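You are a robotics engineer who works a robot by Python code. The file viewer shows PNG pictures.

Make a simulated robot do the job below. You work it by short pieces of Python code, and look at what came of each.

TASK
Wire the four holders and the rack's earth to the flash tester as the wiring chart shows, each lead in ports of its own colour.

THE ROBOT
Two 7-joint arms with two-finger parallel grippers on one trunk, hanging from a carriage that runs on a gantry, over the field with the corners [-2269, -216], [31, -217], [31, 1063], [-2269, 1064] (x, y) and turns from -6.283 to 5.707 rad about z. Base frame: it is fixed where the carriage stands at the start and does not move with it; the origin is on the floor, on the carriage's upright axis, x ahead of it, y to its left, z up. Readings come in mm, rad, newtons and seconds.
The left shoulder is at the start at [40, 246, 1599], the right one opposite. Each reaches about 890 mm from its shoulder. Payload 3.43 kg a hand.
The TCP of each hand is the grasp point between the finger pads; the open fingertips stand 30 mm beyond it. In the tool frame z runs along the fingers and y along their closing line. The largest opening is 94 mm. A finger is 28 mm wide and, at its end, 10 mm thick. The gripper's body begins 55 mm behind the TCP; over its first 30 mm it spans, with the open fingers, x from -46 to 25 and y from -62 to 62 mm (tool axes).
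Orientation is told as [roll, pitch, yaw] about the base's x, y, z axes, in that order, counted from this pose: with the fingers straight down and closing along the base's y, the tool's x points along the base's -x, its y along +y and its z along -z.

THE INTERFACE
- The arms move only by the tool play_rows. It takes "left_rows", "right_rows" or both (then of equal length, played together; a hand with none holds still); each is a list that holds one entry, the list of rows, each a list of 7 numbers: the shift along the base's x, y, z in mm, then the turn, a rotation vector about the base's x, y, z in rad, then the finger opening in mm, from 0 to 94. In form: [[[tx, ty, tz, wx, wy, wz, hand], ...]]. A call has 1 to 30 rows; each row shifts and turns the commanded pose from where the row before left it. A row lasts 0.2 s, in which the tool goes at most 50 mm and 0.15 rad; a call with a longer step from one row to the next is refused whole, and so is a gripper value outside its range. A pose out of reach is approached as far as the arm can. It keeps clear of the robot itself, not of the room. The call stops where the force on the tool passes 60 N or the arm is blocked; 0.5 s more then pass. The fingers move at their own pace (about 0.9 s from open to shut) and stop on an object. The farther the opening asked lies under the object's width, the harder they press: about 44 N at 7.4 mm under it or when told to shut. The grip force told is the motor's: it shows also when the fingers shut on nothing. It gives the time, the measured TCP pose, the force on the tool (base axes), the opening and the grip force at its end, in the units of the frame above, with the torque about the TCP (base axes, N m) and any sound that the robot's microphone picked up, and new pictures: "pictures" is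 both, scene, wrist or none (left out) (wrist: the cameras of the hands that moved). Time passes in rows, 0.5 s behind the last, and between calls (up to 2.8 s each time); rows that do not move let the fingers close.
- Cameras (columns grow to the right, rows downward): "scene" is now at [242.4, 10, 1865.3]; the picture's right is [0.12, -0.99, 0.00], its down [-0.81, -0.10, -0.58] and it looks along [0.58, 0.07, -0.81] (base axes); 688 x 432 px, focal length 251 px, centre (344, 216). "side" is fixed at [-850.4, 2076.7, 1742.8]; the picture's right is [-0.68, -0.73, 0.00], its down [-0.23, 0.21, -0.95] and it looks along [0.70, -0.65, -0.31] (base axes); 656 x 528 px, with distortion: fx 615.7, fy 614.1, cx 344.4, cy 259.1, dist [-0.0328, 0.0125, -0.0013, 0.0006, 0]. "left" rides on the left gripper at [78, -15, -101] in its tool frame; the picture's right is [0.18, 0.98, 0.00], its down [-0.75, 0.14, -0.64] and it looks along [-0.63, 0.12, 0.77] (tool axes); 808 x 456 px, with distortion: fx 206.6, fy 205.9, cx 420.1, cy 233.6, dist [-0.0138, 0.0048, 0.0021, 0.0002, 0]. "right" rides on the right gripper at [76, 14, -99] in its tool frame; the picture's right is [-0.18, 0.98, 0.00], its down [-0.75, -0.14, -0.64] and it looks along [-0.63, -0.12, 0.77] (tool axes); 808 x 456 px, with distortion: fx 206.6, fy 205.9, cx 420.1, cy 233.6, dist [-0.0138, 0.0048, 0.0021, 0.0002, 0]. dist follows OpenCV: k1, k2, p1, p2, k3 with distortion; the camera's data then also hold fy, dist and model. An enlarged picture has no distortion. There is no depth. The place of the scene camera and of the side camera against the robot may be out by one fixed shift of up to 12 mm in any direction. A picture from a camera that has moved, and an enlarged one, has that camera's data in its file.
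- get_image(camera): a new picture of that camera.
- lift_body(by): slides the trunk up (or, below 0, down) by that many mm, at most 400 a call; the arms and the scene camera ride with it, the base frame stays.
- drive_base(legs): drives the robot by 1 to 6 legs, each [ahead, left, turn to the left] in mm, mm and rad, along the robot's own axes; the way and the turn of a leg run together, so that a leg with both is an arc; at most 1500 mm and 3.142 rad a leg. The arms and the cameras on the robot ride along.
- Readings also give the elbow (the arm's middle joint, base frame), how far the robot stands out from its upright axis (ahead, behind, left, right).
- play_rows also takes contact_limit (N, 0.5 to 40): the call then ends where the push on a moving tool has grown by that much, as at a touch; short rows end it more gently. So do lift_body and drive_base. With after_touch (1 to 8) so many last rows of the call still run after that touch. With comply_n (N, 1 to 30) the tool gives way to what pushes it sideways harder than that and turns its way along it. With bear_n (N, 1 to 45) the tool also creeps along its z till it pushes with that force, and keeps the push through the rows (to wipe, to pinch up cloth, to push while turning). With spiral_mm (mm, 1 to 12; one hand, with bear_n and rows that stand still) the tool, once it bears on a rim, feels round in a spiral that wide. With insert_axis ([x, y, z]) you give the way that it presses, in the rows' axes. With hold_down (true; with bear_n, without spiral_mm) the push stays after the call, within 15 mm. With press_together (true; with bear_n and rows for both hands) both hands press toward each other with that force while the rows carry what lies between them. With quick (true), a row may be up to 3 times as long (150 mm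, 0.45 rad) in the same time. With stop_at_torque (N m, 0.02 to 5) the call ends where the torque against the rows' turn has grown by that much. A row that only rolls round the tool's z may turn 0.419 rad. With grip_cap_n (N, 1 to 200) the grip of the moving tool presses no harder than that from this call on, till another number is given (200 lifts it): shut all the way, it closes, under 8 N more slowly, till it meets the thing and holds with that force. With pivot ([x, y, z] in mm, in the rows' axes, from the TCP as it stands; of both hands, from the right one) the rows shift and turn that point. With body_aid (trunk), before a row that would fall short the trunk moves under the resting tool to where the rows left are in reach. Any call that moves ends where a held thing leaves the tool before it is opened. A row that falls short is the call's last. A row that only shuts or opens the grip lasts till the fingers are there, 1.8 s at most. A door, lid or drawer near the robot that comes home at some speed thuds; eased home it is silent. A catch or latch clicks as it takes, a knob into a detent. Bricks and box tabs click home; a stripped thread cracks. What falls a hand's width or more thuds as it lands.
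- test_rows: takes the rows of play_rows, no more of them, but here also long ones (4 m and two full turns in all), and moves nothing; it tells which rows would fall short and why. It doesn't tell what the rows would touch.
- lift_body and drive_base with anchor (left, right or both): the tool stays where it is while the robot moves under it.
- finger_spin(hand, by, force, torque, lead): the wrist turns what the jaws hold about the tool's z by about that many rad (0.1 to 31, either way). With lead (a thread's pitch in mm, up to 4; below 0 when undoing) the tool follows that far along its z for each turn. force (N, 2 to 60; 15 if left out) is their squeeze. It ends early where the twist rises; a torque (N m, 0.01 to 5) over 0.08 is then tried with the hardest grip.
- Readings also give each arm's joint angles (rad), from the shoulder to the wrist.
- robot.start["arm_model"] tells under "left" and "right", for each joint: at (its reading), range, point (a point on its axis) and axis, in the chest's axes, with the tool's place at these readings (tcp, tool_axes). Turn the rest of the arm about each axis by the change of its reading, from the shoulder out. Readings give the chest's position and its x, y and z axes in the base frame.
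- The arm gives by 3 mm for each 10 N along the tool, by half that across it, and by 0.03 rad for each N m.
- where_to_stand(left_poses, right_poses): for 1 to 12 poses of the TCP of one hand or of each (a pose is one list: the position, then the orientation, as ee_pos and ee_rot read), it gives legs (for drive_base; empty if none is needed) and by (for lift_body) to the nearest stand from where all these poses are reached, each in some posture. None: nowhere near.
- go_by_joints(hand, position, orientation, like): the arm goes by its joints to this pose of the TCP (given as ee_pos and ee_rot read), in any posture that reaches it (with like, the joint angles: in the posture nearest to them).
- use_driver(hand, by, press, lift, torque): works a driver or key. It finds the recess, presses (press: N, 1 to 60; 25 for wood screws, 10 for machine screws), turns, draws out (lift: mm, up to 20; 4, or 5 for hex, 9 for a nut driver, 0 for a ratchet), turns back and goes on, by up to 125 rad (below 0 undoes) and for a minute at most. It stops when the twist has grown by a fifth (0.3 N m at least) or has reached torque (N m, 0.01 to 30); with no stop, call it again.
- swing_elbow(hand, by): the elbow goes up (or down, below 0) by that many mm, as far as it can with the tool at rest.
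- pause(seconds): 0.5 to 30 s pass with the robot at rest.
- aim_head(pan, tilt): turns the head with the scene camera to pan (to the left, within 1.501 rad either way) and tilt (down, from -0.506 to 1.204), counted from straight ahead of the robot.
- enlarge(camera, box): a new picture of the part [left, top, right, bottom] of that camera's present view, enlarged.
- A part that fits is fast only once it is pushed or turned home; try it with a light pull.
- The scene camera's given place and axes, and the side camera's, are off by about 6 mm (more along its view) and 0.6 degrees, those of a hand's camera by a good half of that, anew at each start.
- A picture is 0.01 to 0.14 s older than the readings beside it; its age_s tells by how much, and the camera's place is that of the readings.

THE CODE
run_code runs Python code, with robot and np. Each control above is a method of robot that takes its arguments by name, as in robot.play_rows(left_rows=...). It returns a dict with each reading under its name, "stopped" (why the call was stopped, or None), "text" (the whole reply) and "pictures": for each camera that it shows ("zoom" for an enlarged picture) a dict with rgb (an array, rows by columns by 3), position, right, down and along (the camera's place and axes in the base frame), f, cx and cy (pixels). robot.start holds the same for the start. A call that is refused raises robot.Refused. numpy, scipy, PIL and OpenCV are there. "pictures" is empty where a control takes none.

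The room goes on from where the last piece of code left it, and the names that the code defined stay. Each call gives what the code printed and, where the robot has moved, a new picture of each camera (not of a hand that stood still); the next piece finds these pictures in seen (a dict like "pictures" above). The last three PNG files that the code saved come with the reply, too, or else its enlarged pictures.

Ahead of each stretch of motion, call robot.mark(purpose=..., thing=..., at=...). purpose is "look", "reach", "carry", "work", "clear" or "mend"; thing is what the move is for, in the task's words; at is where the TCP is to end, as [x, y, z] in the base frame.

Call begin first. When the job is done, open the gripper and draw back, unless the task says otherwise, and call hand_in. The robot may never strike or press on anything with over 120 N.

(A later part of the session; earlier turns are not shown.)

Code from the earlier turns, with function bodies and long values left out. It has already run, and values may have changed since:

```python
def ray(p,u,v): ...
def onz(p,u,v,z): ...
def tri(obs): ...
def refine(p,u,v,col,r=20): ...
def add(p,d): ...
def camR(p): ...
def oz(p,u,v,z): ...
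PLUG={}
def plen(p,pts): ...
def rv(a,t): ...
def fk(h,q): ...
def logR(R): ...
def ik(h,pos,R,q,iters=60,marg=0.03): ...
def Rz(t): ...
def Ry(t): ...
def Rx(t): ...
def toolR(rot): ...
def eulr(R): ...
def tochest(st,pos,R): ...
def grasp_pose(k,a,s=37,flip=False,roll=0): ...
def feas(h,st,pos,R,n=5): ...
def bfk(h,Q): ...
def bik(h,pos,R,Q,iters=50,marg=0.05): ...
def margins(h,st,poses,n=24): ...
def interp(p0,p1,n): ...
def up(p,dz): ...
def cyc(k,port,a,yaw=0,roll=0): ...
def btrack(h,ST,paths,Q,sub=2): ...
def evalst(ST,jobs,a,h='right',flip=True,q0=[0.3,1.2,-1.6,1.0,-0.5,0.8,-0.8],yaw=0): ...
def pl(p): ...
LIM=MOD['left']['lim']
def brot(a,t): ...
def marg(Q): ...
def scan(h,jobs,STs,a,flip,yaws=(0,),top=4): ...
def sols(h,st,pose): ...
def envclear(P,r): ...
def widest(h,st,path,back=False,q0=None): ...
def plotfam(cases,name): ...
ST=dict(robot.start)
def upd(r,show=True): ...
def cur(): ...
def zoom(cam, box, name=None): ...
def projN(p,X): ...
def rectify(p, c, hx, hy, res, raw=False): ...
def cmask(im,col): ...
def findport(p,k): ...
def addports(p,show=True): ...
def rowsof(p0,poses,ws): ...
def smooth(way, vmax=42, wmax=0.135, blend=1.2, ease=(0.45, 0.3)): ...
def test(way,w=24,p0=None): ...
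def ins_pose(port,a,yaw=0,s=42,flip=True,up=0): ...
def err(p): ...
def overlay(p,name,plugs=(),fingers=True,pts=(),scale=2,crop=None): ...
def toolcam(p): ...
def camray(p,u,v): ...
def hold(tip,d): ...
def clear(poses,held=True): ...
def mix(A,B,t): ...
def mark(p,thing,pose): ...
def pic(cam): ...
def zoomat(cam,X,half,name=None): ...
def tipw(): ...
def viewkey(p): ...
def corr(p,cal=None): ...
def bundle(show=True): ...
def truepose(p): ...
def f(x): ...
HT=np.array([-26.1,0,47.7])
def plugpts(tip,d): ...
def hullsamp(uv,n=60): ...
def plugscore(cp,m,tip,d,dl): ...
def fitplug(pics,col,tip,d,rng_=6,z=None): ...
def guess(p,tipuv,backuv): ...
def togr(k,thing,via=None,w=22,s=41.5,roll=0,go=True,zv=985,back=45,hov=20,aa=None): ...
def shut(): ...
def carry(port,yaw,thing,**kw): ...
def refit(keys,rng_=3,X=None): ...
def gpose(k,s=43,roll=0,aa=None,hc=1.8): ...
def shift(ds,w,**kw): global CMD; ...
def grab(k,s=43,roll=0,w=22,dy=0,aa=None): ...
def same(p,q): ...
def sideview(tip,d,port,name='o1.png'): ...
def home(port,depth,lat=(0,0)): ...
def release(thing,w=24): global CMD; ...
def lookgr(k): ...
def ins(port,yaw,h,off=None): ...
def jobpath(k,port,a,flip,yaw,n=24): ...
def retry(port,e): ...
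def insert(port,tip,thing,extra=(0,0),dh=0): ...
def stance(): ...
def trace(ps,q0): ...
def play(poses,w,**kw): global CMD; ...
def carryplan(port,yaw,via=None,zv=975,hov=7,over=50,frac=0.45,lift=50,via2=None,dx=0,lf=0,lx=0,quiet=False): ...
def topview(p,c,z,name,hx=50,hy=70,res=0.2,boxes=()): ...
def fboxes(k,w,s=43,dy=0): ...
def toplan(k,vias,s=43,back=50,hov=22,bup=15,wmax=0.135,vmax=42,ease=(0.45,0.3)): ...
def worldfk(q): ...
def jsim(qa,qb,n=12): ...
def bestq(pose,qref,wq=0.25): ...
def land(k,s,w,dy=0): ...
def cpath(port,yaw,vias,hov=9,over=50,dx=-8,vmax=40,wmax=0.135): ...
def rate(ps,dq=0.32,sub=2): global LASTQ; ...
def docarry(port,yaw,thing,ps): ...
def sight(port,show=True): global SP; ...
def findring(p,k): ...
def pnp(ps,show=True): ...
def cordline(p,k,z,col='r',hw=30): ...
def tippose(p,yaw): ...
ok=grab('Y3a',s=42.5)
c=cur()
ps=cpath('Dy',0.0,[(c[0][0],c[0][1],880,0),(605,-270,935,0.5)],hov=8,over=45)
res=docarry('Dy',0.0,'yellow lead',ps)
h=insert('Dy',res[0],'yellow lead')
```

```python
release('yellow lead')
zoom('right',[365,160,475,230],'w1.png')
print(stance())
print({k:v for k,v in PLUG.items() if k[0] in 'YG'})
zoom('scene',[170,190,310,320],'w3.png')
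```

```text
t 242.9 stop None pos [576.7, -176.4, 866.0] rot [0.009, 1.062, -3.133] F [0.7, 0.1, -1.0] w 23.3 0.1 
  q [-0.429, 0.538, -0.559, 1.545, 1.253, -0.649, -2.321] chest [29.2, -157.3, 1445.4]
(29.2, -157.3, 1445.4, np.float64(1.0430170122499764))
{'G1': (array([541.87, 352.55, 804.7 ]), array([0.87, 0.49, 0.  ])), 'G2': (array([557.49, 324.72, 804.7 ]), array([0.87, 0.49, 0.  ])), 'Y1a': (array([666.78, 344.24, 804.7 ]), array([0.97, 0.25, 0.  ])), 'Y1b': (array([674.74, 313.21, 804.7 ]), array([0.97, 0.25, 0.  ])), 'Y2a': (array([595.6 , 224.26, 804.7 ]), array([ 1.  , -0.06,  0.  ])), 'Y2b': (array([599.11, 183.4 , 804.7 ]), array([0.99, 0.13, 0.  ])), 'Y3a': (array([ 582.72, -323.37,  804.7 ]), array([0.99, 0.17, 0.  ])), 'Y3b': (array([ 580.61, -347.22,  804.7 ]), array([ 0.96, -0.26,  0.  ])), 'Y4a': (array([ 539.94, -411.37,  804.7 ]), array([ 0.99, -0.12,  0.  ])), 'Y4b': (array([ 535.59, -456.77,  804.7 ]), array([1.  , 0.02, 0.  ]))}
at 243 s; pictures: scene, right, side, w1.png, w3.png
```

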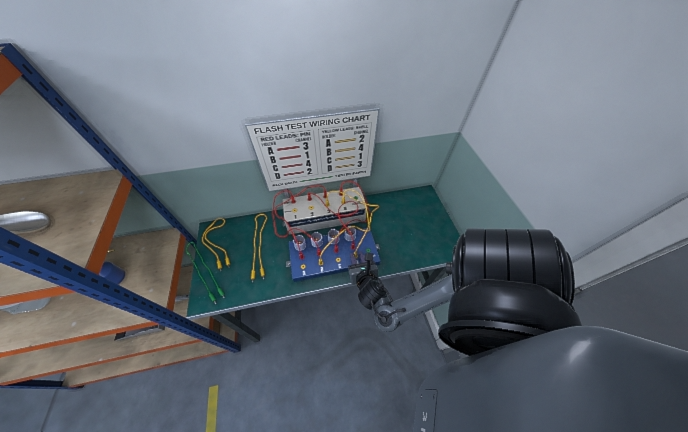

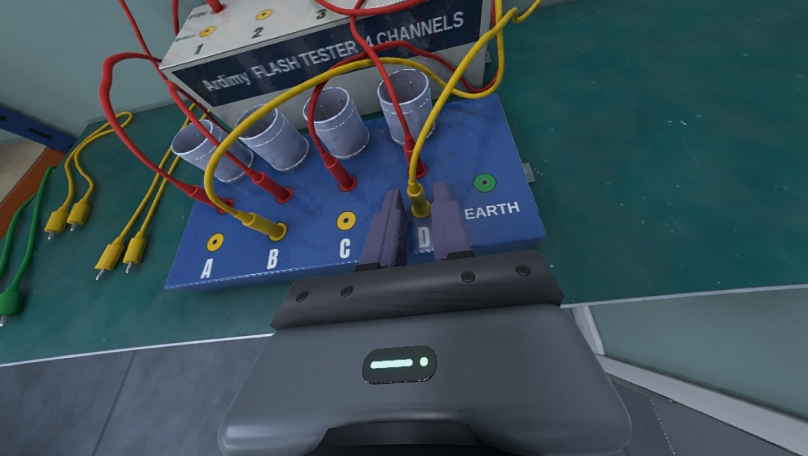

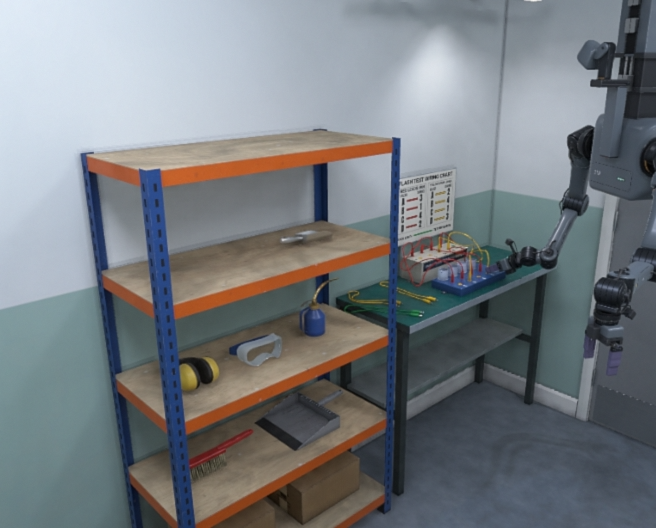

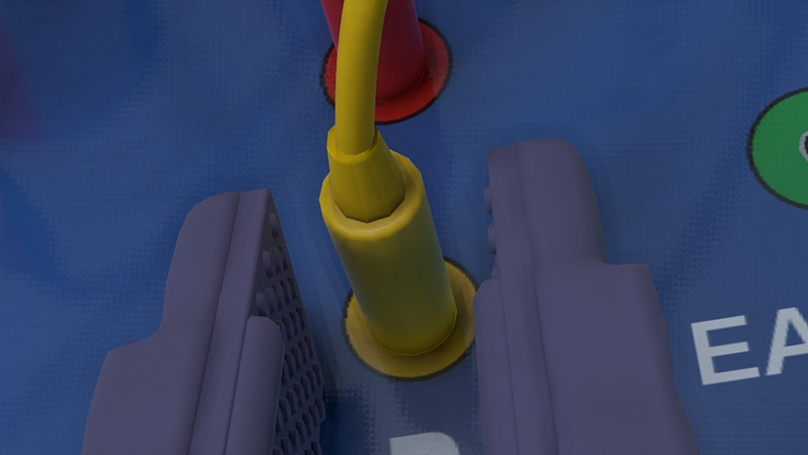

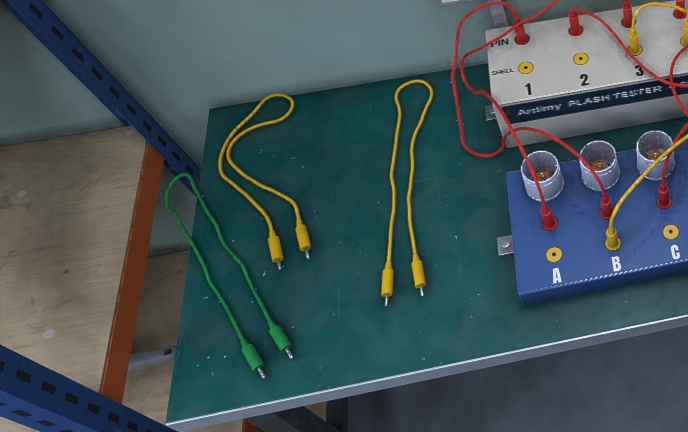

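```python
def room(st,pose):
    Q,E,P5=sols('right',st,pose)
    if not len(Q): return -1
    k=(E[:,2]>1080)&(Q[:,1]>-0.1)
    if not k.any(): return -0.5
    return round(float(np.minimum(marg(Q),envclear(E,65)/100+0.15)[k].max()),2)
T={k:gpose(k,42.5) for k in ('Y2a','Y2b','Y1a','Y1b','G1','G2')}
for p,y in (('1y',0.0),('2y',-0.1),('Tg',-0.3),('Cy',-0.2),('Ay',0),('Eg',-0.4)): T[p]=ins(p,y,-14)
print('               ',list(T))
for y in (100,200,300,380):
  for hd in (1.04,1.3):
    for z in (1340,1395,1445):
        st=(29,y,z,hd); print(y,hd,z,[room(st,T[k]) for k in T])
```

```text
['Y2a', 'Y2b', 'Y1a', 'Y1b', 'G1', 'G2', '1y', '2y', 'Tg', 'Cy', 'Ay', 'Eg']
100 1.04 1340 [0.47, 0.39, -1, -1, 0.24, 0.21, 0.74, 0.75, 0.82, 0.32, 0.35, 0.24]
100 1.04 1395 [0.49, 0.42, -1, -1, 0.26, 0.34, 0.91, 0.91, 0.61, 0.37, 0.42, 0.51]
100 1.04 1445 [0.43, 0.41, -1, -1, -1, -1, 1.06, 1.06, 1.1, 0.39, 0.5, 0.7]
100 1.3 1340 [0.6, 0.52, 0.27, 0.27, 0.34, 0.35, 0.71, 0.74, 0.82, 0.33, 0.26, 0.49]
100 1.3 1395 [0.69, 0.61, -1, -1, 0.37, 0.38, 0.87, 0.71, 0.66, 0.4, 0.32, 0.64]
100 1.3 1445 [0.71, 0.64, -1, -1, 0.41, 0.41, 0.97, 0.88, 0.79, 0.48, 0.39, 0.68]
200 1.04 1340 [0.48, 0.42, 0.27, 0.25, 0.32, 0.32, 0.78, 0.83, 0.81, 0.09, 0.21, 0.37]
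200 1.04 1395 [0.52, 0.45, -1, -1, 0.34, 0.34, 0.93, 0.95, 0.7, 0.24, 0.29, 0.63]
200 1.04 1445 [0.58, 0.51, -1, -1, 0.41, 0.41, 0.92, 0.96, 0.94, 0.34, 0.38, 0.79]
200 1.3 1340 [0.69, 0.52, 0.24, 0.29, 0.41, 0.41, 0.77, 0.76, 0.6, 0.34, 0.21, 0.63]
200 1.3 1395 [0.78, 0.72, 0.33, 0.32, 0.48, 0.46, 0.5, 0.49, 0.69, 0.37, 0.3, 0.7]
200 1.3 1445 [0.86, 0.79, -1, -1, 0.51, 0.52, 0.87, 0.89, 0.74, 0.52, 0.39, 0.73]
300 1.04 1340 [0.48, 0.43, 0.22, 0.21, 0.33, 0.32, 0.77, 0.8, 0.66, 0.1, 0.09, 0.56]
300 1.04 1395 [0.59, 0.53, 0.32, 0.3, 0.4, 0.4, 0.78, 0.54, 0.74, 0.23, 0.23, 0.69]
300 1.04 1445 [0.63, 0.57, -1, -1, 0.44, 0.45, 0.8, 0.86, 0.45, 0.42, 0.31, 0.76]
300 1.3 1340 [0.94, 0.91, 0.39, 0.39, 0.42, 0.4, 0.55, 0.45, 0.62, 0.25, 0.18, 0.57]
300 1.3 1395 [0.99, 0.89, 0.43, 0.42, 0.51, 0.55, 0.67, 0.68, 0.42, 0.42, 0.29, 0.6]
300 1.3 1445 [0.94, 0.89, 0.26, 0.26, 0.61, 0.6, 0.74, 0.78, -1, 0.66, 0.26, 0.64]
380 1.04 1340 [0.51, 0.43, 0.27, 0.26, 0.36, 0.36, 0.64, 0.7, 0.46, 0.21, 0.07, 0.62]
380 1.04 1395 [0.65, 0.56, 0.32, 0.32, 0.42, 0.43, 0.69, 0.76, -1, 0.35, 0.19, 0.66]
380 1.04 1445 [0.68, 0.61, -1, -1, 0.49, 0.48, 0.74, 0.82, -1, 0.55, 0.32, 0.55]
380 1.3 1340 [0.93, 0.83, 0.43, 0.5, 0.44, 0.45, 0.52, 0.65, -1, 0.36, 0.21, 0.49]
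380 1.3 1395 [0.98, 1.06, 0.58, 0.57, 0.62, 0.57, 0.64, 0.65, -1, 0.55, 0.27, 0.49]
380 1.3 1445 [0.88, 0.83, 0.4, 0.37, 0.66, 0.67, 0.7, 0.67, -1, 0.6, 0.33, -1]
at 243 s; pictures: none, as the robot has not moved
```

```python
def rate2(st,ps,q0=None,dq=0.32,sub=2):
    dense=[];p=ps[0]
    for x in ps[1:]: dense+=interp(p,x,sub); p=x
    wt=np.array([0.45,1,0.45,1,1,1,1]); ms=[]
    if q0 is None:
        Q,E,P5=sols('right',st,ps[0])
        if not len(Q): return -1,ms,None
        k=(E[:,2]>1080)&(Q[:,1]>-0.1); m=np.minimum(marg(Q),envclear(E,65)/100+0.15); 
        if not k.any(): return -1,ms,None
        prev=(Q[k],m[k])
    else: prev=(np.array([q0],float),np.array([9.]))
    for p in dense:
        Q,E,P5=sols('right',st,p)
        if not len(Q): return -1,ms,None
        m=np.minimum(marg(Q),envclear(E,65)/100+0.15)
        D=(np.abs(Q[:,None]-prev[0][None])*wt).max(2); reach=np.where(D<dq,prev[1][None],-1).max(1)
        k=reach>-1
        if not k.any(): return -1,ms,None
        ms.append(round(float(m[k].max()),2)); prev=(Q[k],np.minimum(m,reach)[k])
    return round(float(prev[1].max()),2),ms,prev[0][prev[1].argmax()]
def cway(g,port,yaw,zv):
    hv=ins(port,yaw,8); mid=(g[0]+hv[0])/2; mid[2]=zv
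    return [g]+smooth([g,up(g,47),(mid,mix(g[1],hv[1],0.5)),(hv[0]+[-8,0,45],hv[1]),hv])+[ins(port,yaw,-14)]
for st in ((29,300,1400,1.043),(29,300,1450,1.043),(29,300,1410,1.3)):
    print(st)
    for k,port,yaws,zv in (('Y2b','1y',(0,),1020),('Y2a','Cy',(-0.4,-0.2,0,0.2),960),('Y1b','2y',(0,),1020),('Y1a','Ay',(-0.3,0,0.3),960),('G2','Tg',(-0.3,0),1040),('Y2b','Eg',(-0.4,-0.2,0),960)):
        g=gpose(k,42.5)
        if k[:2]=='Y1' and st[2]>1440: g=up(g,50)
        print('  ',k,port,[(y,rate2(st,cway(g,port,y,zv))[0]) for y in yaws])
w2=refit(['Y2a','Y2b']); w2=refit(['Y1a','Y1b']); w2=refit(['G1','G2'])
```

```text
(29, 300, 1400, 1.043)
   Y2b 1y [(0, 0.31)]
   Y2a Cy [(-0.4, 0.24), (-0.2, 0.09), (0, 0.12), (0.2, 0.11)]
   Y1b 2y [(0, 0.05)]
   Y1a Ay [(-0.3, 0.05), (0, 0.05), (0.3, -1)]
   G2 Tg [(-0.3, 0.16), (0, 0.2)]
   Y2b Eg [(-0.4, 0.12), (-0.2, 0.09), (0, 0.1)]
(29, 300, 1450, 1.043)
   Y2b 1y [(0, 0.55)]
   Y2a Cy [(-0.4, 0.22), (-0.2, 0.21), (0, 0.22), (0.2, 0.22)]
   Y1b 2y [(0, 0.08)]
   Y1a Ay [(-0.3, 0.08), (0, 0.08), (0.3, 0.08)]
   G2 Tg [(-0.3, 0.13), (0, -1)]
   Y2b Eg [(-0.4, 0.27), (-0.2, 0.2), (0, 0.24)]
(29, 300, 1410, 1.3)
   Y2b 1y [(0, 0.08)]
   Y2a Cy [(-0.4, 0.3), (-0.2, 0.06), (0, 0.1), (0.2, 0.05)]
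   Y1b 2y [(0, 0.08)]
   Y1a Ay [(-0.3, 0.09), (0, 0.05), (0.3, 0.09)]
   G2 Tg [(-0.3, -1), (0, -1)]
   Y2b Eg [(-0.4, 0.03), (-0.2, 0.03), (0, 0.05)]
Y2a plug [595.16 223.95 804.7 ] deg -3.1 score 0.67
Y2b plug [598.57 183.24 804.7 ] deg 7.5 score 0.66
Y1a plug [665.68 344.27 804.7 ] deg 14.1 score 0.63
Y1b plug [673.66 313.29 804.7 ] deg 14.2 score 0.63
G1 plug [541.06 352.45 804.7 ] deg 29.4 score 0.63
G2 plug [556.58 324.56 804.7 ] deg 29.3 score 0.64
at 243 s; pictures: o3.png
```

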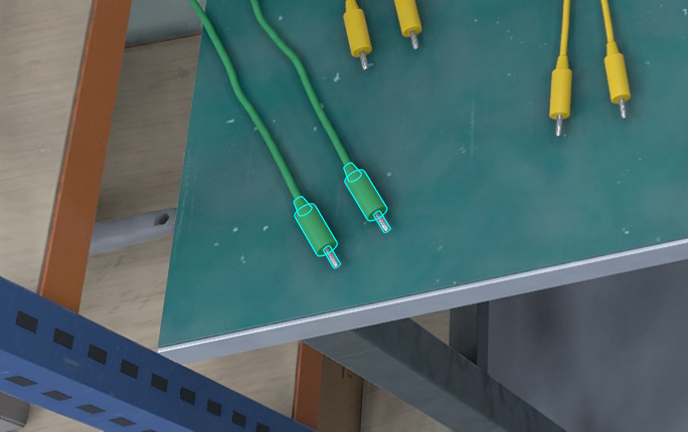

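```python
def cway2(g,port,yaw,zv,l=20):
    hv=ins(port,yaw,8); mid=(g[0]+hv[0])/2; mid[2]=zv
    return [g]+smooth([g,(mid,mix(g[1],hv[1],0.5)),(hv[0]+[-8,0,45],hv[1]),hv])+[ins(port,yaw,-14)]
for y in (242,300):
  st=(29,y,1450,1.043); print(st)
  for dz in (80,110):
    for k,port,yaws,zv in (('Y1b','2y',(0,),1020),('Y1a','Ay',(-0.3,0),960)):
        g=up(gpose(k,42.5),dz)
        for yy in yaws:
            m,ms,q=rate2(st,cway2(g,port,yy,zv)); print('  ',dz,k,port,yy,m,ms[::3])
  for k,port,yaws,zv in (('Y2b','1y',(0,),1020),('Y2a','Cy',(-0.4,-0.2),960),('G2','Tg',(-0.3,),1040)):
        for yy in yaws:
            m,ms,q=rate2(st,cway(gpose(k,42.5),port,yy,zv)); print('  ',k,port,yy,m,ms[::3])
```

```text
(29, 242, 1450, 1.043)
   80 Y1b 2y 0 0.14 [0.27, 0.21, 0.17, 0.24, 0.37, 0.53, 0.7, 0.6, 0.54, 0.54, 0.79]
   80 Y1a Ay -0.3 0.15 [0.31, 0.18, 0.19, 0.29, 0.44, 0.59, 0.45, 0.5, 0.34, 0.38, 0.4]
   80 Y1a Ay 0 0.15 [0.31, 0.18, 0.19, 0.3, 0.42, 0.56, 0.43, 0.32, 0.25, 0.3, 0.32]
   110 Y1b 2y 0 0.07 [0.22, 0.07, 0.12, 0.22, 0.37, 0.53, 0.7, 0.6, 0.54, 0.54, 0.79]
   110 Y1a Ay -0.3 0.07 [0.24, 0.08, 0.14, 0.26, 0.43, 0.59, 0.45, 0.5, 0.34, 0.38, 0.4]
   110 Y1a Ay 0 0.07 [0.24, 0.08, 0.15, 0.28, 0.43, 0.56, 0.43, 0.32, 0.25, 0.3, 0.32]
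   Y2b 1y 0 0.46 [0.52, 0.52, 0.57, 0.58, 0.82, 0.74, 0.7, 0.72, 0.79, 0.88, 0.86, 0.87]
   Y2a Cy -0.4 0.34 [0.58, 0.57, 0.67, 0.39, 0.66, 0.55, 0.51, 0.53, 0.58, 0.43, 0.58, 0.68]
   Y2a Cy -0.2 0.24 [0.58, 0.58, 0.65, 0.77, 0.65, 0.54, 0.51, 0.57, 0.26, 0.25, 0.3, 0.36]
   G2 Tg -0.3 0.38 [0.39, 0.41, 0.4, 0.42, 0.42, 0.67, 0.68, 0.65, 0.64, 0.71, 0.82, 0.86, 0.85, 0.86]
(29, 300, 1450, 1.043)
   80 Y1b 2y 0 0.12 [0.29, 0.4, 0.47, 0.51, 0.82, 0.73, 0.73, 0.81, 0.53, 0.71, 0.73]
   80 Y1a Ay -0.3 0.11 [0.27, 0.44, 0.49, 0.6, 0.66, 0.57, 0.5, 0.54, 0.27, 0.32, 0.38]
   80 Y1a Ay 0 0.11 [0.27, 0.46, 0.52, 0.65, 0.65, 0.54, 0.52, 0.47, 0.24, 0.28, 0.3]
   110 Y1b 2y 0 0.1 [0.22, 0.35, 0.45, 0.62, 0.81, 0.73, 0.73, 0.81, 0.53, 0.71, 0.73]
   110 Y1a Ay -0.3 0.09 [0.25, 0.37, 0.46, 0.57, 0.66, 0.57, 0.5, 0.54, 0.27, 0.32, 0.38]
   110 Y1a Ay 0 0.09 [0.26, 0.41, 0.49, 0.62, 0.64, 0.54, 0.52, 0.47, 0.24, 0.28, 0.3]
   Y2b 1y 0 0.55 [0.59, 0.55, 0.63, 0.79, 0.79, 0.69, 0.68, 0.74, 0.83, 0.79, 0.78, 0.8]
   Y2a Cy -0.4 0.22 [0.63, 0.61, 0.75, 0.73, 0.68, 0.58, 0.57, 0.62, 0.27, 0.28, 0.32, 0.73]
   Y2a Cy -0.2 0.21 [0.63, 0.61, 0.74, 0.83, 0.68, 0.59, 0.59, 0.3, 0.24, 0.27, 0.31, 0.39]
   G2 Tg -0.3 0.13 [0.45, 0.45, 0.45, 0.48, 0.53, 0.74, 0.67, 0.6, 0.64, 0.74, 0.86, 0.53, 0.55, 0.59]
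at 243 s; pictures: none, as the robot has not moved
```

```python
g=gpose('Y2b',42.5); c=cur(); DY=427
b=(c[0]-50*c[1][:,2]+[0,0,15],c[1]); e=(np.array([585,g[0][1]-DY+20,1005.]),mix(c[1],g[1],0.62))
ps=smooth([c,b,e]); m,ms=rate(ps); t=test(ps); print(len(ps),m,ms[::2],t,clear(ps[2:],False))
st=stance(); st2=(st[0]-1,st[1]+DY,st[2],st[3]); e2=(e[0]+[-1,DY,0],e[1])
p2=smooth([e2,up(g,90),up(g,22)]); print(rate2(st2,[e2]+p2+[g],LASTQ)[:2])
if m>0.1 and t=='every row is in reach':
    mark('reach','yellow lead',g); play(ps,[24,24,24]+[22]*(len(ps)-3))
    D=Rz(-st[3])@np.array([-1,DY,0.])
    r=upd(robot.drive_base(legs=[[float(D[0]),float(D[1]),0]])); CMD=None; print(r['text'][:300]); print(stance())
```

```text
11 0.14 [0.44, 0.38, 0.34, 0.39, 0.45, 0.37, 0.34, 0.29, 0.15, 0.14, 0.15] every row is in reach {}
(-1, [0.14, 0.12, 0.08, 0.06, 0.03])
t 246.5 stop None pos [584.7, -218.3, 1008.0] rot [0.025, 0.075, -3.062] F [0.0, 0.3, 0.1] w 22.3 0.0 
  q [-0.098, -0.188, 0.988, 2.122, -0.168, -1.838, -3.016] chest [28.8, -157.5, 1444.8]
t 249.4 stop None pos [581.5, 199.5, 1006.8] rot [0.027, 0.075, -3.075] F [-0.2, 0.5, -0.5] w 22.3 0.0 
  q [-0.098, -0.188, 0.988, 2.122, -0.168, -1.838, -3.016] chest [25.3, 266.8, 1443.3]
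clock: 249.4
left_ee_pos: [-214.1, 942.9, 968.2]
left_ee_rot: [0.001, 0.001, 1.03]
left_contact_force: [0.0, 0.5, 0.0]
left_wrist_torque: [-0.03, 0.0, 0.0]
left_gripper_width: 93.8
left_gripper_force: 0.0
left_joint angles: [0.311, 0.223, 0.602, 1.326, -0.002, -1.705, -0.635]
left_elbow: [-178.9, 58
(25.3, 266.8, 1443.3, np.float64(1.0303768265243125))
at 249 s; pictures: scene, right, left, side
```

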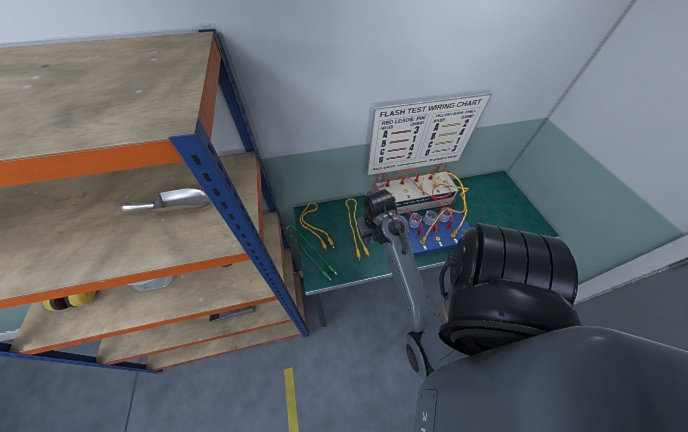

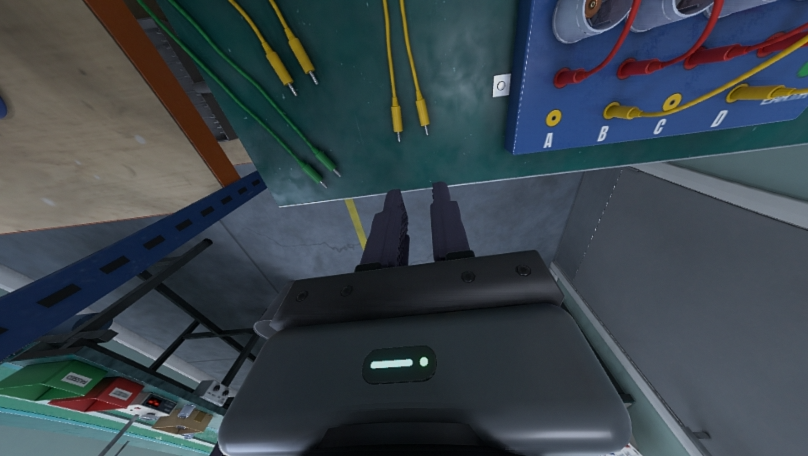

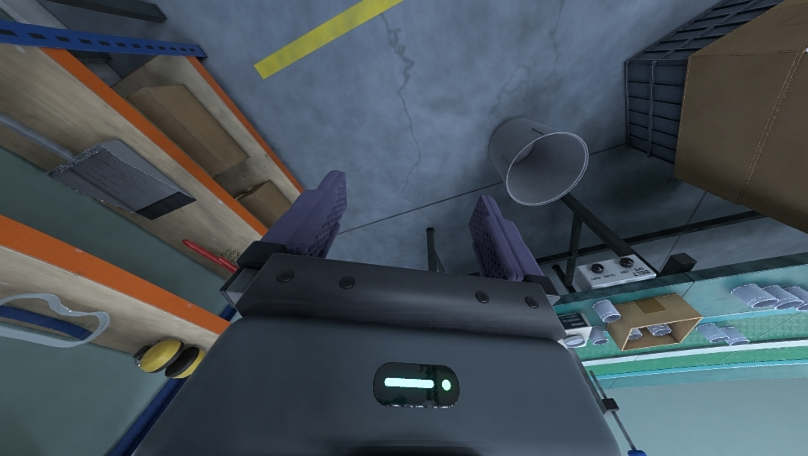

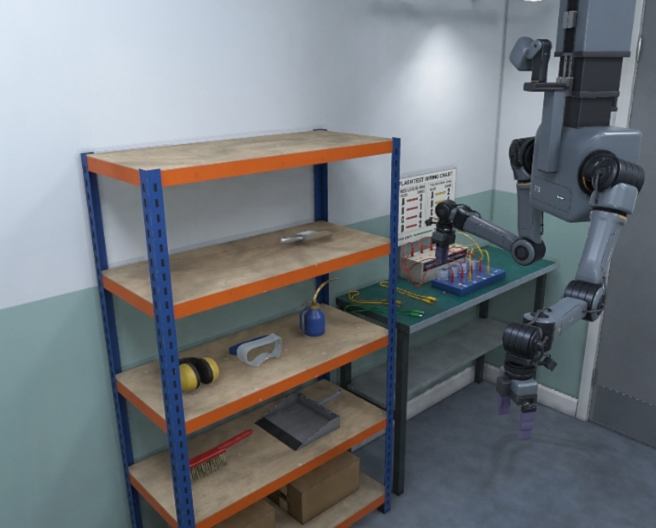

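```python
print(LIM.T); print(ST['right_elbow'])
Q,E,P5=sols('right',stance(),cur()); m=marg(Q)
o=np.argsort(Q[:,4])
for i in o[::max(1,len(o)//45)]: print(Q[i].round(2),E[i].round(),round(m[i],2))
g=gpose('Y2b',42.5)
for pz in (up(g,90),up(g,22)):
    print(test([pz]))
print(test(smooth([cur(),up(g,90),up(g,22)])+[g]))
```

```text
[[-1.15 -0.4  -2.57  0.03 -1.47 -2.01 -3.  ]
 [ 2.97  2.57  2.57  2.51  1.47  2.01  3.  ]]
[220.4, 183.9, 1105.7]
[-0.79  1.04  0.53  2.03 -1.42 -0.55 -0.52] [ 466.  -60. 1313.] 0.04
[-0.83  1.07  0.54  2.03 -1.39 -0.53 -0.52] [ 471.  -61. 1322.] 0.08
[ 0.46 -0.25  1.64  2.04 -1.35 -2.   -2.53] [ 287.  329. 1142.] 0.01
[ 0.42 -0.26  1.6   2.04 -1.28 -1.98 -2.55] [ 280.  321. 1137.] 0.03
[-0.99  1.19  0.58  2.05 -1.25 -0.47 -0.47] [ 491.  -58. 1360.] 0.16
[-1.1   1.24  0.62  2.06 -1.18 -0.44 -0.45] [ 501.  -54. 1379.] 0.06
[ 2.05  1.9  -2.52  2.06 -1.18 -0.44 -0.45] [ 501.  -54. 1379.] 0.05
[ 1.86  1.83 -2.41  2.06 -1.1  -0.4  -0.42] [ 513.  -46. 1402.] 0.15
[ 0.31 -0.27  1.47  2.07 -1.09 -1.93 -2.62] [ 260.  295. 1125.] 0.07
[ 0.3  -0.27  1.46  2.07 -1.06 -1.93 -2.62] [ 258.  292. 1124.] 0.08
[ 1.47  1.75 -2.11  2.08 -0.98 -0.36 -0.38] [ 528.  -31. 1431.] 0.44
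[ 1.11  1.73 -1.81  2.08 -0.91 -0.33 -0.35] [ 536.  -21. 1447.] 0.43
[ 0.2  -0.27  1.35  2.08 -0.88 -1.9  -2.7 ] [ 243.  268. 1117.] 0.11
[ 0.37  1.74 -1.17  2.09 -0.8  -0.3  -0.3 ] [ 548.    1. 1473.] 0.42
[ 0.11 -0.26  1.25  2.1  -0.7  -1.87 -2.78] [ 232.  245. 1111.] 0.13
[-0.11  1.8  -0.78  2.1  -0.68 -0.27 -0.25] [ 559.   26. 1496.] 0.42
[ 0.09 -0.25  1.22  2.1  -0.64 -1.87 -2.8 ] [ 229.  238. 1110.] 0.14
[-0.27  1.84 -0.67  2.1  -0.62 -0.25 -0.23] [ 563.   40. 1507.] 0.41
[ 2.88  1.3   2.47  2.1  -0.62 -0.25 -0.23] [ 563.   40. 1507.] 0.09
[ 0.04 -0.24  1.16  2.11 -0.53 -1.86 -2.85] [ 224.  224. 1108.] 0.15
[-0.55  1.98 -0.53  2.11 -0.45 -0.22 -0.15] [ 573.   84. 1532.] 0.4
[-0.03 -0.22  1.08  2.11 -0.36 -1.85 -2.92] [ 220.  203. 1106.] 0.08
[-0.7   2.11 -0.49  2.12 -0.3  -0.2  -0.08] [ 577.  128. 1548.] 0.4
[-0.72  2.12 -0.49  2.12 -0.28 -0.2  -0.08] [ 578.  132. 1549.] 0.4
[-0.09 -0.19  0.99  2.12 -0.19 -1.84 -3.  ] [ 218.  183. 1105.] 0.0
[-0.85  2.26 -0.5   2.12 -0.12 -0.19  0.  ] [ 577.  180. 1557.] 0.31
[-0.96  2.39 -0.53  2.12  0.05 -0.18  0.07] [ 573.  229. 1558.] 0.17
[-1.06  2.53 -0.58  2.12  0.21 -0.19  0.15] [ 563.  277. 1550.] 0.04
[ 2.08  0.62  2.56  2.12  0.21 -0.19  0.15] [ 563.  277. 1550.] 0.0
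[ 2.03  0.55  2.53  2.12  0.29 -0.2   0.19] [ 557.  300. 1543.] 0.03
[ 1.97  0.49  2.5   2.11  0.38 -0.21  0.23] [ 550.  322. 1534.] 0.06
[-0.27 -0.02  0.71  2.11  0.43 -1.85  3.  ] [ 234.  109. 1110.] 0.0
[ 1.86  0.36  2.43  2.11  0.55 -0.24  0.3 ] [ 532.  364. 1510.] 0.14
[-0.31  0.04  0.64  2.1   0.6  -1.86  2.92] [ 245.   90. 1114.] 0.08
[-0.32  0.06  0.63  2.1   0.64 -1.87  2.91] [ 247.   86. 1115.] 0.09
[ 1.77  0.26  2.36  2.1   0.68 -0.27  0.36] [ 515.  392. 1485.] 0.21
[ 1.74  0.24  2.34  2.1   0.72 -0.28  0.38] [ 510.  399. 1477.] 0.23
[-0.34  0.11  0.57  2.09  0.78 -1.88  2.85] [ 258.   71. 1119.] 0.12
[ 1.61  0.12  2.23  2.08  0.9  -0.33  0.45] [ 485.  427. 1437.] 0.33
[ 1.6   0.11  2.22  2.08  0.91 -0.33  0.46] [ 482.  429. 1433.] 0.35
[-0.38  0.19  0.5   2.08  0.96 -1.91  2.77] [ 276.   52. 1127.] 0.1
[-0.4   0.25  0.45  2.07  1.08 -1.93  2.73] [ 290.   39. 1133.] 0.07
[ 1.45  0.01  2.1   2.07  1.09 -0.4   0.52] [ 456.  445. 1389.] 0.38
[ 1.45  0.01  2.09  2.06  1.1  -0.4   0.53] [ 454.  446. 1386.] 0.37
[-0.41  0.29  0.41  2.06  1.16 -1.95  2.7 ] [ 299.   31. 1138.] 0.06
[ 1.31 -0.06  1.97  2.05  1.25 -0.47  0.58] [ 431.  450. 1344.] 0.22
[ 1.26 -0.09  1.92  2.04  1.31 -0.49  0.6 ] [ 422.  449. 1328.] 0.16
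[-0.44  0.4   0.33  2.04  1.35 -2.    2.64] [ 325.   13. 1152.] 0.01
[ 1.18 -0.11  1.85  2.03  1.39 -0.53  0.63] [ 410.  445. 1306.] 0.08
right hand would fall short: row 1 (row 1: joint 6, 7 at its end (1 is at the shoulder); short by 50.0 mm and 0.297 rad; another posture of the arm reaches the last pose; with body_aid the robot looks for a place from which the rows are in reach)
every row is in reach
right hand would fall short: row 4, 5 (row 4: joint 6, 7 at its end (1 is at the shoulder); short by 17.0 mm and 0.105 rad; another posture of the arm reaches the last pose; with body_aid the robot looks for a place from which the rows are in reach)
at 249 s; pictures: scene, side
```

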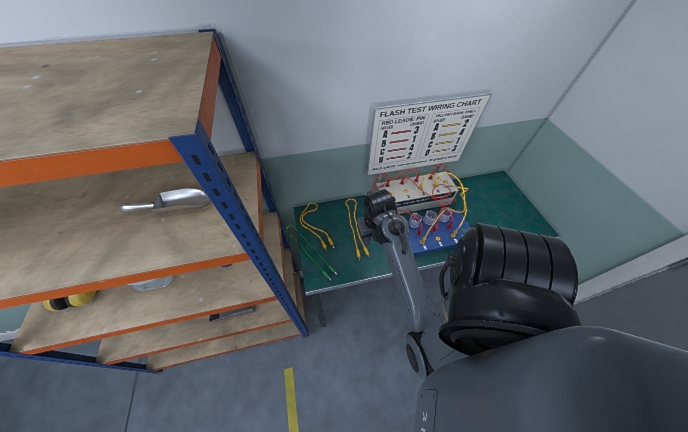

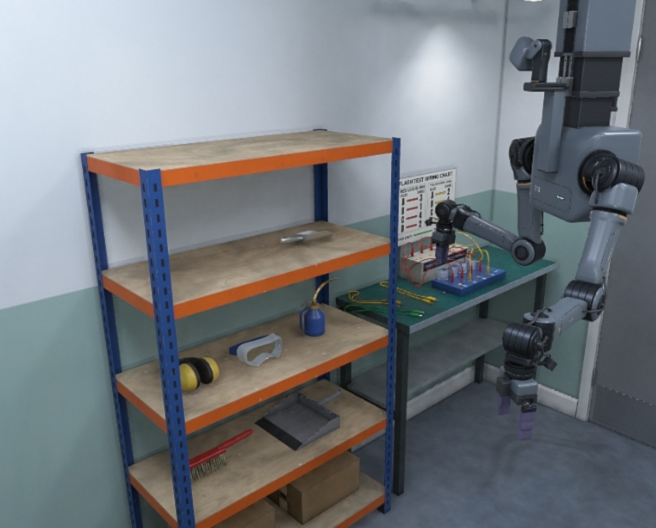

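```python
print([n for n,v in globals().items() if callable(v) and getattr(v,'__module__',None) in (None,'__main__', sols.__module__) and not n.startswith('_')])
for k in ('Y2b','Y2a'):
  for dz in (0,22,60):
    Q,E,P5=sols('right',stance(),up(gpose(k,42.5),dz)); m=marg(Q); dn=Q[:,5]<-1.0
    print(k,dz,'down',(Q[dn][m[dn].argmax()].round(2),E[dn][m[dn].argmax()].round(),m[dn].max().round(2)) if dn.any() else None,'up',Q[~dn][m[~dn].argmax()].round(2),m[~dn].max().round(2))
```

```text
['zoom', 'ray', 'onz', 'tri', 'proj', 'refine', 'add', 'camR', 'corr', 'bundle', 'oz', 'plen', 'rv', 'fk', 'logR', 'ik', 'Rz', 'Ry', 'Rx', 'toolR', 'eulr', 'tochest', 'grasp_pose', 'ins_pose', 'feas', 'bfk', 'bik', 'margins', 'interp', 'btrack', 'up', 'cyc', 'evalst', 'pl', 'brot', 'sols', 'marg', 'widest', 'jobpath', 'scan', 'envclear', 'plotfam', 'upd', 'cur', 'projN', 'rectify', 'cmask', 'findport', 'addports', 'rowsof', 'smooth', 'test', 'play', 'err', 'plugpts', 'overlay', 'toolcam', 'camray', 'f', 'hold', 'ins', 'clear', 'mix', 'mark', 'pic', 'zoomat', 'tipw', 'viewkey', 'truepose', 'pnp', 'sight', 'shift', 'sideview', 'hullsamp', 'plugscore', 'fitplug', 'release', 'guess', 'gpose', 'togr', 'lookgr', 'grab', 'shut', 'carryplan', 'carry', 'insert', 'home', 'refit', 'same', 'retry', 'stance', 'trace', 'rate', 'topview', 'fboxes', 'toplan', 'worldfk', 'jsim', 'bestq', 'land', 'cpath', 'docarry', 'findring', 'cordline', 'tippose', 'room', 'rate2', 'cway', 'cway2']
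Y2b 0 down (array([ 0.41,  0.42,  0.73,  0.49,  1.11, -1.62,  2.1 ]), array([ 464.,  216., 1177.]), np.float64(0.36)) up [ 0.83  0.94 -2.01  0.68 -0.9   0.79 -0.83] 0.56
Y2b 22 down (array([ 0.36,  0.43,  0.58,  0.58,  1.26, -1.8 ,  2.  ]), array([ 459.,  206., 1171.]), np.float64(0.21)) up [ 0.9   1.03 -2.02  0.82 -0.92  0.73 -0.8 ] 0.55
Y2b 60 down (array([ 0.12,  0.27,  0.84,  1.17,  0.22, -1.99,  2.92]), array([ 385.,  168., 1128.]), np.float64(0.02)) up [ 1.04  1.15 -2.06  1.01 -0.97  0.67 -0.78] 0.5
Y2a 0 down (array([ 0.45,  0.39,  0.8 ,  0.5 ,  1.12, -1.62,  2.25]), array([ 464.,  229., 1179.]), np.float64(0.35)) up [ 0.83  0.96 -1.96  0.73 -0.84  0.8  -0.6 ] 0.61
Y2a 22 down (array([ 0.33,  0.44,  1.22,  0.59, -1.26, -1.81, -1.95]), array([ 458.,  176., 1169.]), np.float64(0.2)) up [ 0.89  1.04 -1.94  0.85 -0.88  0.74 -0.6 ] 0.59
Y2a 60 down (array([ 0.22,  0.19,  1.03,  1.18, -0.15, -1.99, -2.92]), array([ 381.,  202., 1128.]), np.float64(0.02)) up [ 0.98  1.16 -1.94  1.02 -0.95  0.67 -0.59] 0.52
at 249 s; pictures: none, as the robot has not moved
```

```python
c=cur(); q0=np.array(ST['right_joint angles']); best=[]
for k in ('Y2b','Y2a'):
  g=gpose(k,42.5)
  for x in (600,630):
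    for z,fr in ((900,0.0),(900,0.3),(880,0.3),(880,0.55)):
        ps=smooth([c,(np.array([x,g[0][1],z]),mix(c[1],g[1],fr)),up(g,20)])
        m,ms=rate(ps[1:]+[g]); print(k,x,z,fr,len(ps),m,ms[::2],test(ps+[g])[:90], LASTQ.round(2) if m>0 else '')
```

```text
Y2b 600 900 0.0 9 0.14 [0.15, 0.24, 0.33, 0.3, 0.23, 0.17, 0.15, 0.19, 0.3] every row is in reach [ 0.21  0.32  1.02  0.87 -0.43 -1.78 -2.85]
Y2b 600 900 0.3 8 0.08 [0.08, 0.21, 0.22, 0.18, 0.15, 0.14, 0.18, 0.3] every row is in reach [ 0.2   0.31  1.    0.88 -0.34 -1.79 -2.92]
Y2b 600 880 0.3 8 0.08 [0.08, 0.23, 0.26, 0.23, 0.18, 0.15, 0.18, 0.3] every row is in reach [ 0.2   0.31  1.    0.88 -0.34 -1.79 -2.92]
Y2b 600 880 0.55 7 0.08 [0.08, 0.15, 0.15, 0.15, 0.14, 0.18, 0.3] every row is in reach [ 0.2   0.31  1.    0.88 -0.34 -1.79 -2.92]
Y2b 630 900 0.0 9 0.14 [0.15, 0.28, 0.36, 0.31, 0.24, 0.18, 0.15, 0.19, 0.3] every row is in reach [ 0.21  0.32  1.02  0.87 -0.43 -1.78 -2.85]
Y2b 630 900 0.3 8 0.08 [0.08, 0.21, 0.22, 0.2, 0.16, 0.15, 0.19, 0.3] every row is in reach [ 0.2   0.31  1.    0.88 -0.34 -1.79 -2.92]
Y2b 630 880 0.3 8 0.08 [0.08, 0.23, 0.27, 0.24, 0.19, 0.16, 0.19, 0.3] every row is in reach [ 0.2   0.31  1.    0.88 -0.34 -1.79 -2.92]
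Y2b 630 880 0.55 7 0.08 [0.08, 0.15, 0.16, 0.16, 0.15, 0.18, 0.3] every row is in reach [ 0.2   0.31  1.    0.88 -0.34 -1.79 -2.92]
Y2a 600 900 0.0 9 0.15 [0.15, 0.24, 0.33, 0.3, 0.23, 0.18, 0.16, 0.19, 0.29] every row is in reach [ 0.24  0.27  1.03  0.91 -0.23 -1.79 -2.85]
Y2a 600 900 0.3 8 0.15 [0.15, 0.22, 0.23, 0.2, 0.16, 0.15, 0.18, 0.29] every row is in reach [ 0.24  0.27  1.03  0.91 -0.23 -1.79 -2.85]
Y2a 600 880 0.3 8 0.15 [0.15, 0.24, 0.27, 0.24, 0.19, 0.16, 0.19, 0.29] every row is in reach [ 0.24  0.27  1.03  0.91 -0.23 -1.79 -2.85]
Y2a 600 880 0.55 7 0.14 [0.15, 0.16, 0.17, 0.16, 0.15, 0.17, 0.29] every row is in reach [ 0.24  0.27  1.03  0.91 -0.23 -1.79 -2.85]
Y2a 630 900 0.0 9 0.15 [0.15, 0.28, 0.36, 0.32, 0.25, 0.19, 0.16, 0.19, 0.29] every row is in reach [ 0.24  0.27  1.03  0.91 -0.23 -1.79 -2.85]
Y2a 630 900 0.3 8 0.15 [0.15, 0.22, 0.23, 0.21, 0.17, 0.15, 0.19, 0.29] every row is in reach [ 0.24  0.27  1.03  0.91 -0.23 -1.79 -2.85]
Y2a 630 880 0.3 8 0.15 [0.15, 0.24, 0.28, 0.25, 0.2, 0.16, 0.2, 0.29] every row is in reach [ 0.26  0.29  1.1   0.86 -0.5  -1.78 -2.62]
Y2a 630 880 0.55 7 0.15 [0.15, 0.17, 0.18, 0.17, 0.15, 0.19, 0.29] every row is in reach [ 0.24  0.27  1.03  0.91 -0.23 -1.79 -2.85]
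at 249 s; pictures: scene, side
```

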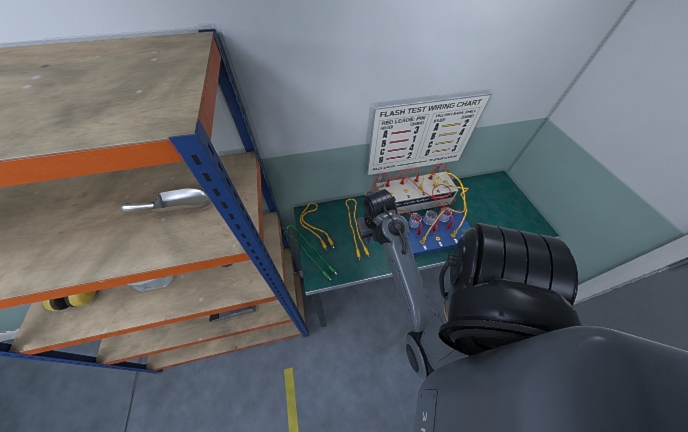

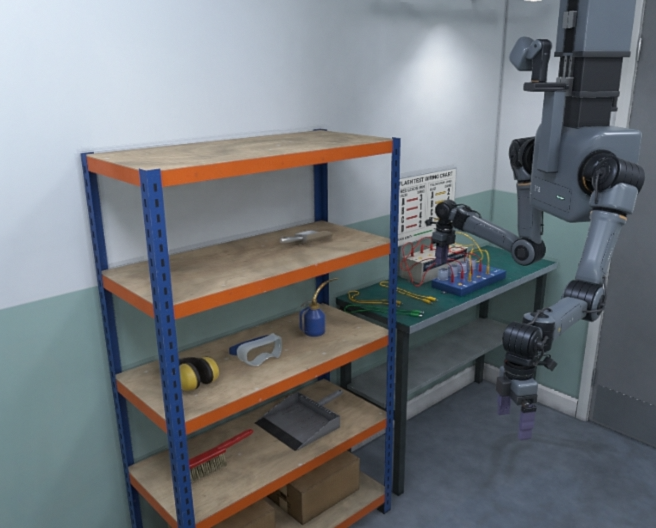

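```python
st=stance(); g=gpose('Y2b',42.5); hv=ins('1y',0.0,8)
for q0 in ([0.21,0.32,1.02,0.87,-0.43,-1.78,-2.85],[0.33,0.42,1.22,0.52,-1.1,-1.62,-2.1]):
  for vias in ([(0,0,22,0.04),(15,-10,80,0.35),(80,-80,175,0.8)],[(0,0,18,0.02),(20,-10,70,0.4),(90,-90,175,0.9)]):
    way=[g]+[(g[0]+v[:3],mix(g[1],hv[1],v[3])) for v in vias]+[(hv[0]+[-8,0,45],hv[1]),hv]
    ps=smooth(way,vmax=40,blend=0.8); m,ms,q=rate2(st,[g]+ps+[ins('1y',0,-14)],q0)
    print(len(ps),m,ms[::2],q,clear(ps[1:-2]),[round((p[0]+p[1]@HT)[2]) for p in ps[:6]])
Q,E,P5=sols('right',st,hv); m=marg(Q); o=np.argsort(Q[:,6])
for i in o[::max(1,len(o)//25)]: print(Q[i].round(2),E[i].round(),round(m[i],2))
```

```text
15 0.18 [0.21, 0.18, 0.21, 0.27, 0.34, 0.44, 0.47, 0.53, 0.66, 0.62, 0.59, 0.57, 0.54, 0.56, 0.57, 0.85] [-0.31  0.19  1.06  1.35 -0.19 -0.27 -2.77] {'bench': (36, 0), 'tester': (43, 11)} [819, 833, 843, 855, 867, 882]
16 0.19 [0.21, 0.2, 0.23, 0.3, 0.39, 0.49, 0.51, 0.59, 0.66, 0.62, 0.57, 0.55, 0.53, 0.53, 0.55, 0.57, 0.85] [-0.31  0.19  1.06  1.35 -0.19 -0.27 -2.77] {'bench': (30, 0), 'tester': (42, 12)} [818, 827, 834, 840, 848, 859]
15 0.18 [0.3, 0.18, 0.21, 0.27, 0.34, 0.44, 0.47, 0.53, 0.66, 0.62, 0.59, 0.57, 0.54, 0.56, 0.57, 0.85] [-0.31  0.19  1.06  1.35 -0.19 -0.27 -2.77] {'bench': (36, 0), 'tester': (43, 11)} [819, 833, 843, 855, 867, 882]
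16 0.19 [0.3, 0.2, 0.23, 0.3, 0.39, 0.49, 0.51, 0.59, 0.66, 0.62, 0.57, 0.55, 0.53, 0.53, 0.55, 0.57, 0.85] [-0.31  0.19  1.06  1.35 -0.19 -0.27 -2.77] {'bench': (30, 0), 'tester': (42, 12)} [818, 827, 834, 840, 848, 859]
[-0.14  0.1   1.31  1.42 -0.34 -0.38 -3.  ] [ 292.  108. 1111.] 0.0
[-0.26  0.14  1.17  1.43 -0.26 -0.34 -2.85] [ 286.   73. 1120.] 0.15
[-0.31  0.17  1.1   1.43 -0.22 -0.33 -2.78] [ 285.   55. 1126.] 0.23
[-0.42  0.24  0.97  1.43 -0.13 -0.31 -2.62] [ 287.   21. 1141.] 0.38
[-0.52  0.31  0.84  1.44 -0.04 -0.3  -2.48] [ 294.  -10. 1160.] 0.53
[-0.62  0.4   0.72  1.44  0.05 -0.3  -2.33] [ 306.  -37. 1182.] 0.54
[-0.7   0.5   0.61  1.43  0.14 -0.31 -2.17] [ 323.  -60. 1206.] 0.45
[-0.78  0.6   0.49  1.43  0.23 -0.33 -2.02] [ 344.  -77. 1231.] 0.37
[-0.81  0.66  0.44  1.43  0.27 -0.35 -1.95] [ 356.  -83. 1244.] 0.34
[-0.88  0.77  0.33  1.42  0.35 -0.38 -1.8 ] [ 382.  -90. 1270.] 0.27
[-0.91  0.83  0.27  1.42  0.39 -0.4  -1.72] [ 395.  -91. 1282.] 0.25
[-0.95  0.95  0.16  1.41  0.45 -0.45 -1.58] [ 423.  -89. 1306.] 0.2
[-0.97  1.01  0.1   1.41  0.48 -0.48 -1.5 ] [ 437.  -85. 1317.] 0.18
[-1.    1.12 -0.02  1.4   0.54 -0.53 -1.35] [ 464.  -74. 1337.] 0.15
[-1.    1.19 -0.1   1.4   0.56 -0.57 -1.28] [ 478.  -66. 1347.] 0.15
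[-0.99  1.25 -0.19  1.4   0.58 -0.6  -1.19] [ 492.  -56. 1356.] 0.17
[-0.9   1.36 -0.4   1.39  0.61 -0.66 -1.05] [ 514.  -36. 1369.] 0.25
[-0.79  1.41 -0.58  1.39  0.61 -0.69 -0.98] [ 525.  -24. 1374.] 0.36
[ 2.57  1.69  2.28  1.39  0.62 -0.73 -0.9 ] [ 534.  -12. 1379.] 0.29
[-0.48  1.46 -0.96  1.39  0.62 -0.73 -0.88] [ 537.   -9. 1380.] 0.67
[-0.13  1.48 -1.36  1.39  0.62 -0.76 -0.83] [ 543.    1. 1383.] 0.85
[ 0.68  1.47 -2.25  1.39  0.62 -0.8  -0.72] [ 555.   20. 1387.] 0.31
[ 0.99  0.46  2.55  1.41 -0.45 -1.    1.55] [ 518.  289. 1258.] 0.01
[ 0.94  0.42  2.52  1.41 -0.49 -0.98  1.65] [ 508.  292. 1246.] 0.05
[ 0.88  0.36  2.46  1.4  -0.54 -0.94  1.8 ] [ 490.  295. 1227.] 0.11
[ 0.84  0.33  2.42  1.4  -0.56 -0.91  1.88] [ 481.  295. 1217.] 0.14
[ 0.77  0.28  2.35  1.39 -0.59 -0.87  2.01] [ 463.  293. 1200.] 0.21
[ 0.73  0.25  2.3   1.39 -0.61 -0.83  2.1 ] [ 450.  290. 1188.] 0.26
[ 0.68  0.22  2.25  1.39 -0.62 -0.8   2.19] [ 437.  286. 1177.] 0.32
[ 0.59  0.17  2.15  1.39 -0.62 -0.74  2.33] [ 416.  276. 1160.] 0.41
[ 0.54  0.15  2.1   1.39 -0.62 -0.71  2.4 ] [ 404.  270. 1151.] 0.47
[ 0.47  0.12  2.01  1.39 -0.61 -0.67  2.51] [ 387.  258. 1140.] 0.49
[ 0.38  0.09  1.92  1.39 -0.59 -0.62  2.62] [ 368.  242. 1129.] 0.38
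[ 0.33  0.08  1.85  1.4  -0.57 -0.58  2.7 ] [ 357.  230. 1123.] 0.3
[ 0.23  0.07  1.74  1.4  -0.54 -0.53  2.82] [ 339.  208. 1115.] 0.18
[ 0.15  0.06  1.64  1.41 -0.5  -0.49  2.92] [ 326.  188. 1110.] 0.08
[ 0.09  0.06  1.57  1.41 -0.47 -0.47  3.  ] [ 317.  173. 1108.] 0.0
at 249 s; pictures: none, as the robot has not moved
```

```python
c=cur(); g=gpose('Y2b',42.5)
ps=smooth([c,(np.array([625,g[0][1],900]),c[1]),up(g,20)]); t=test(ps+[g]); print(t,clear(ps,False))
if t=='every row is in reach':
    mark('reach','yellow lead',g); play(ps,22); print(err(ps[-1]),ST['right_elbow']); lookgr('Y2b')
```

```text
every row is in reach {'bench': (23, 8)}
t 251.8 stop None pos [644.5, 187.6, 854.5] rot [-0.006, -0.523, -3.009] F [-0.5, 0.3, -0.4] w 22.3 0.2 
  q [0.216, 0.298, 1.115, 0.939, -0.625, -1.868, -2.712] chest [25.3, 267.0, 1443.7]
(array([ 0.94, -1.55,  1.02]), array([ 5.23,  0.09, -1.02])) [407.3, 177.4, 1138.8]
hand plug [599.28 184.34 804.7 ] deg 7.1 score 0.77
scene plug [599.29 183.33 804.7 ] deg 6.8 score 0.45
at 252 s; pictures: scene, right, side, o1.png
```

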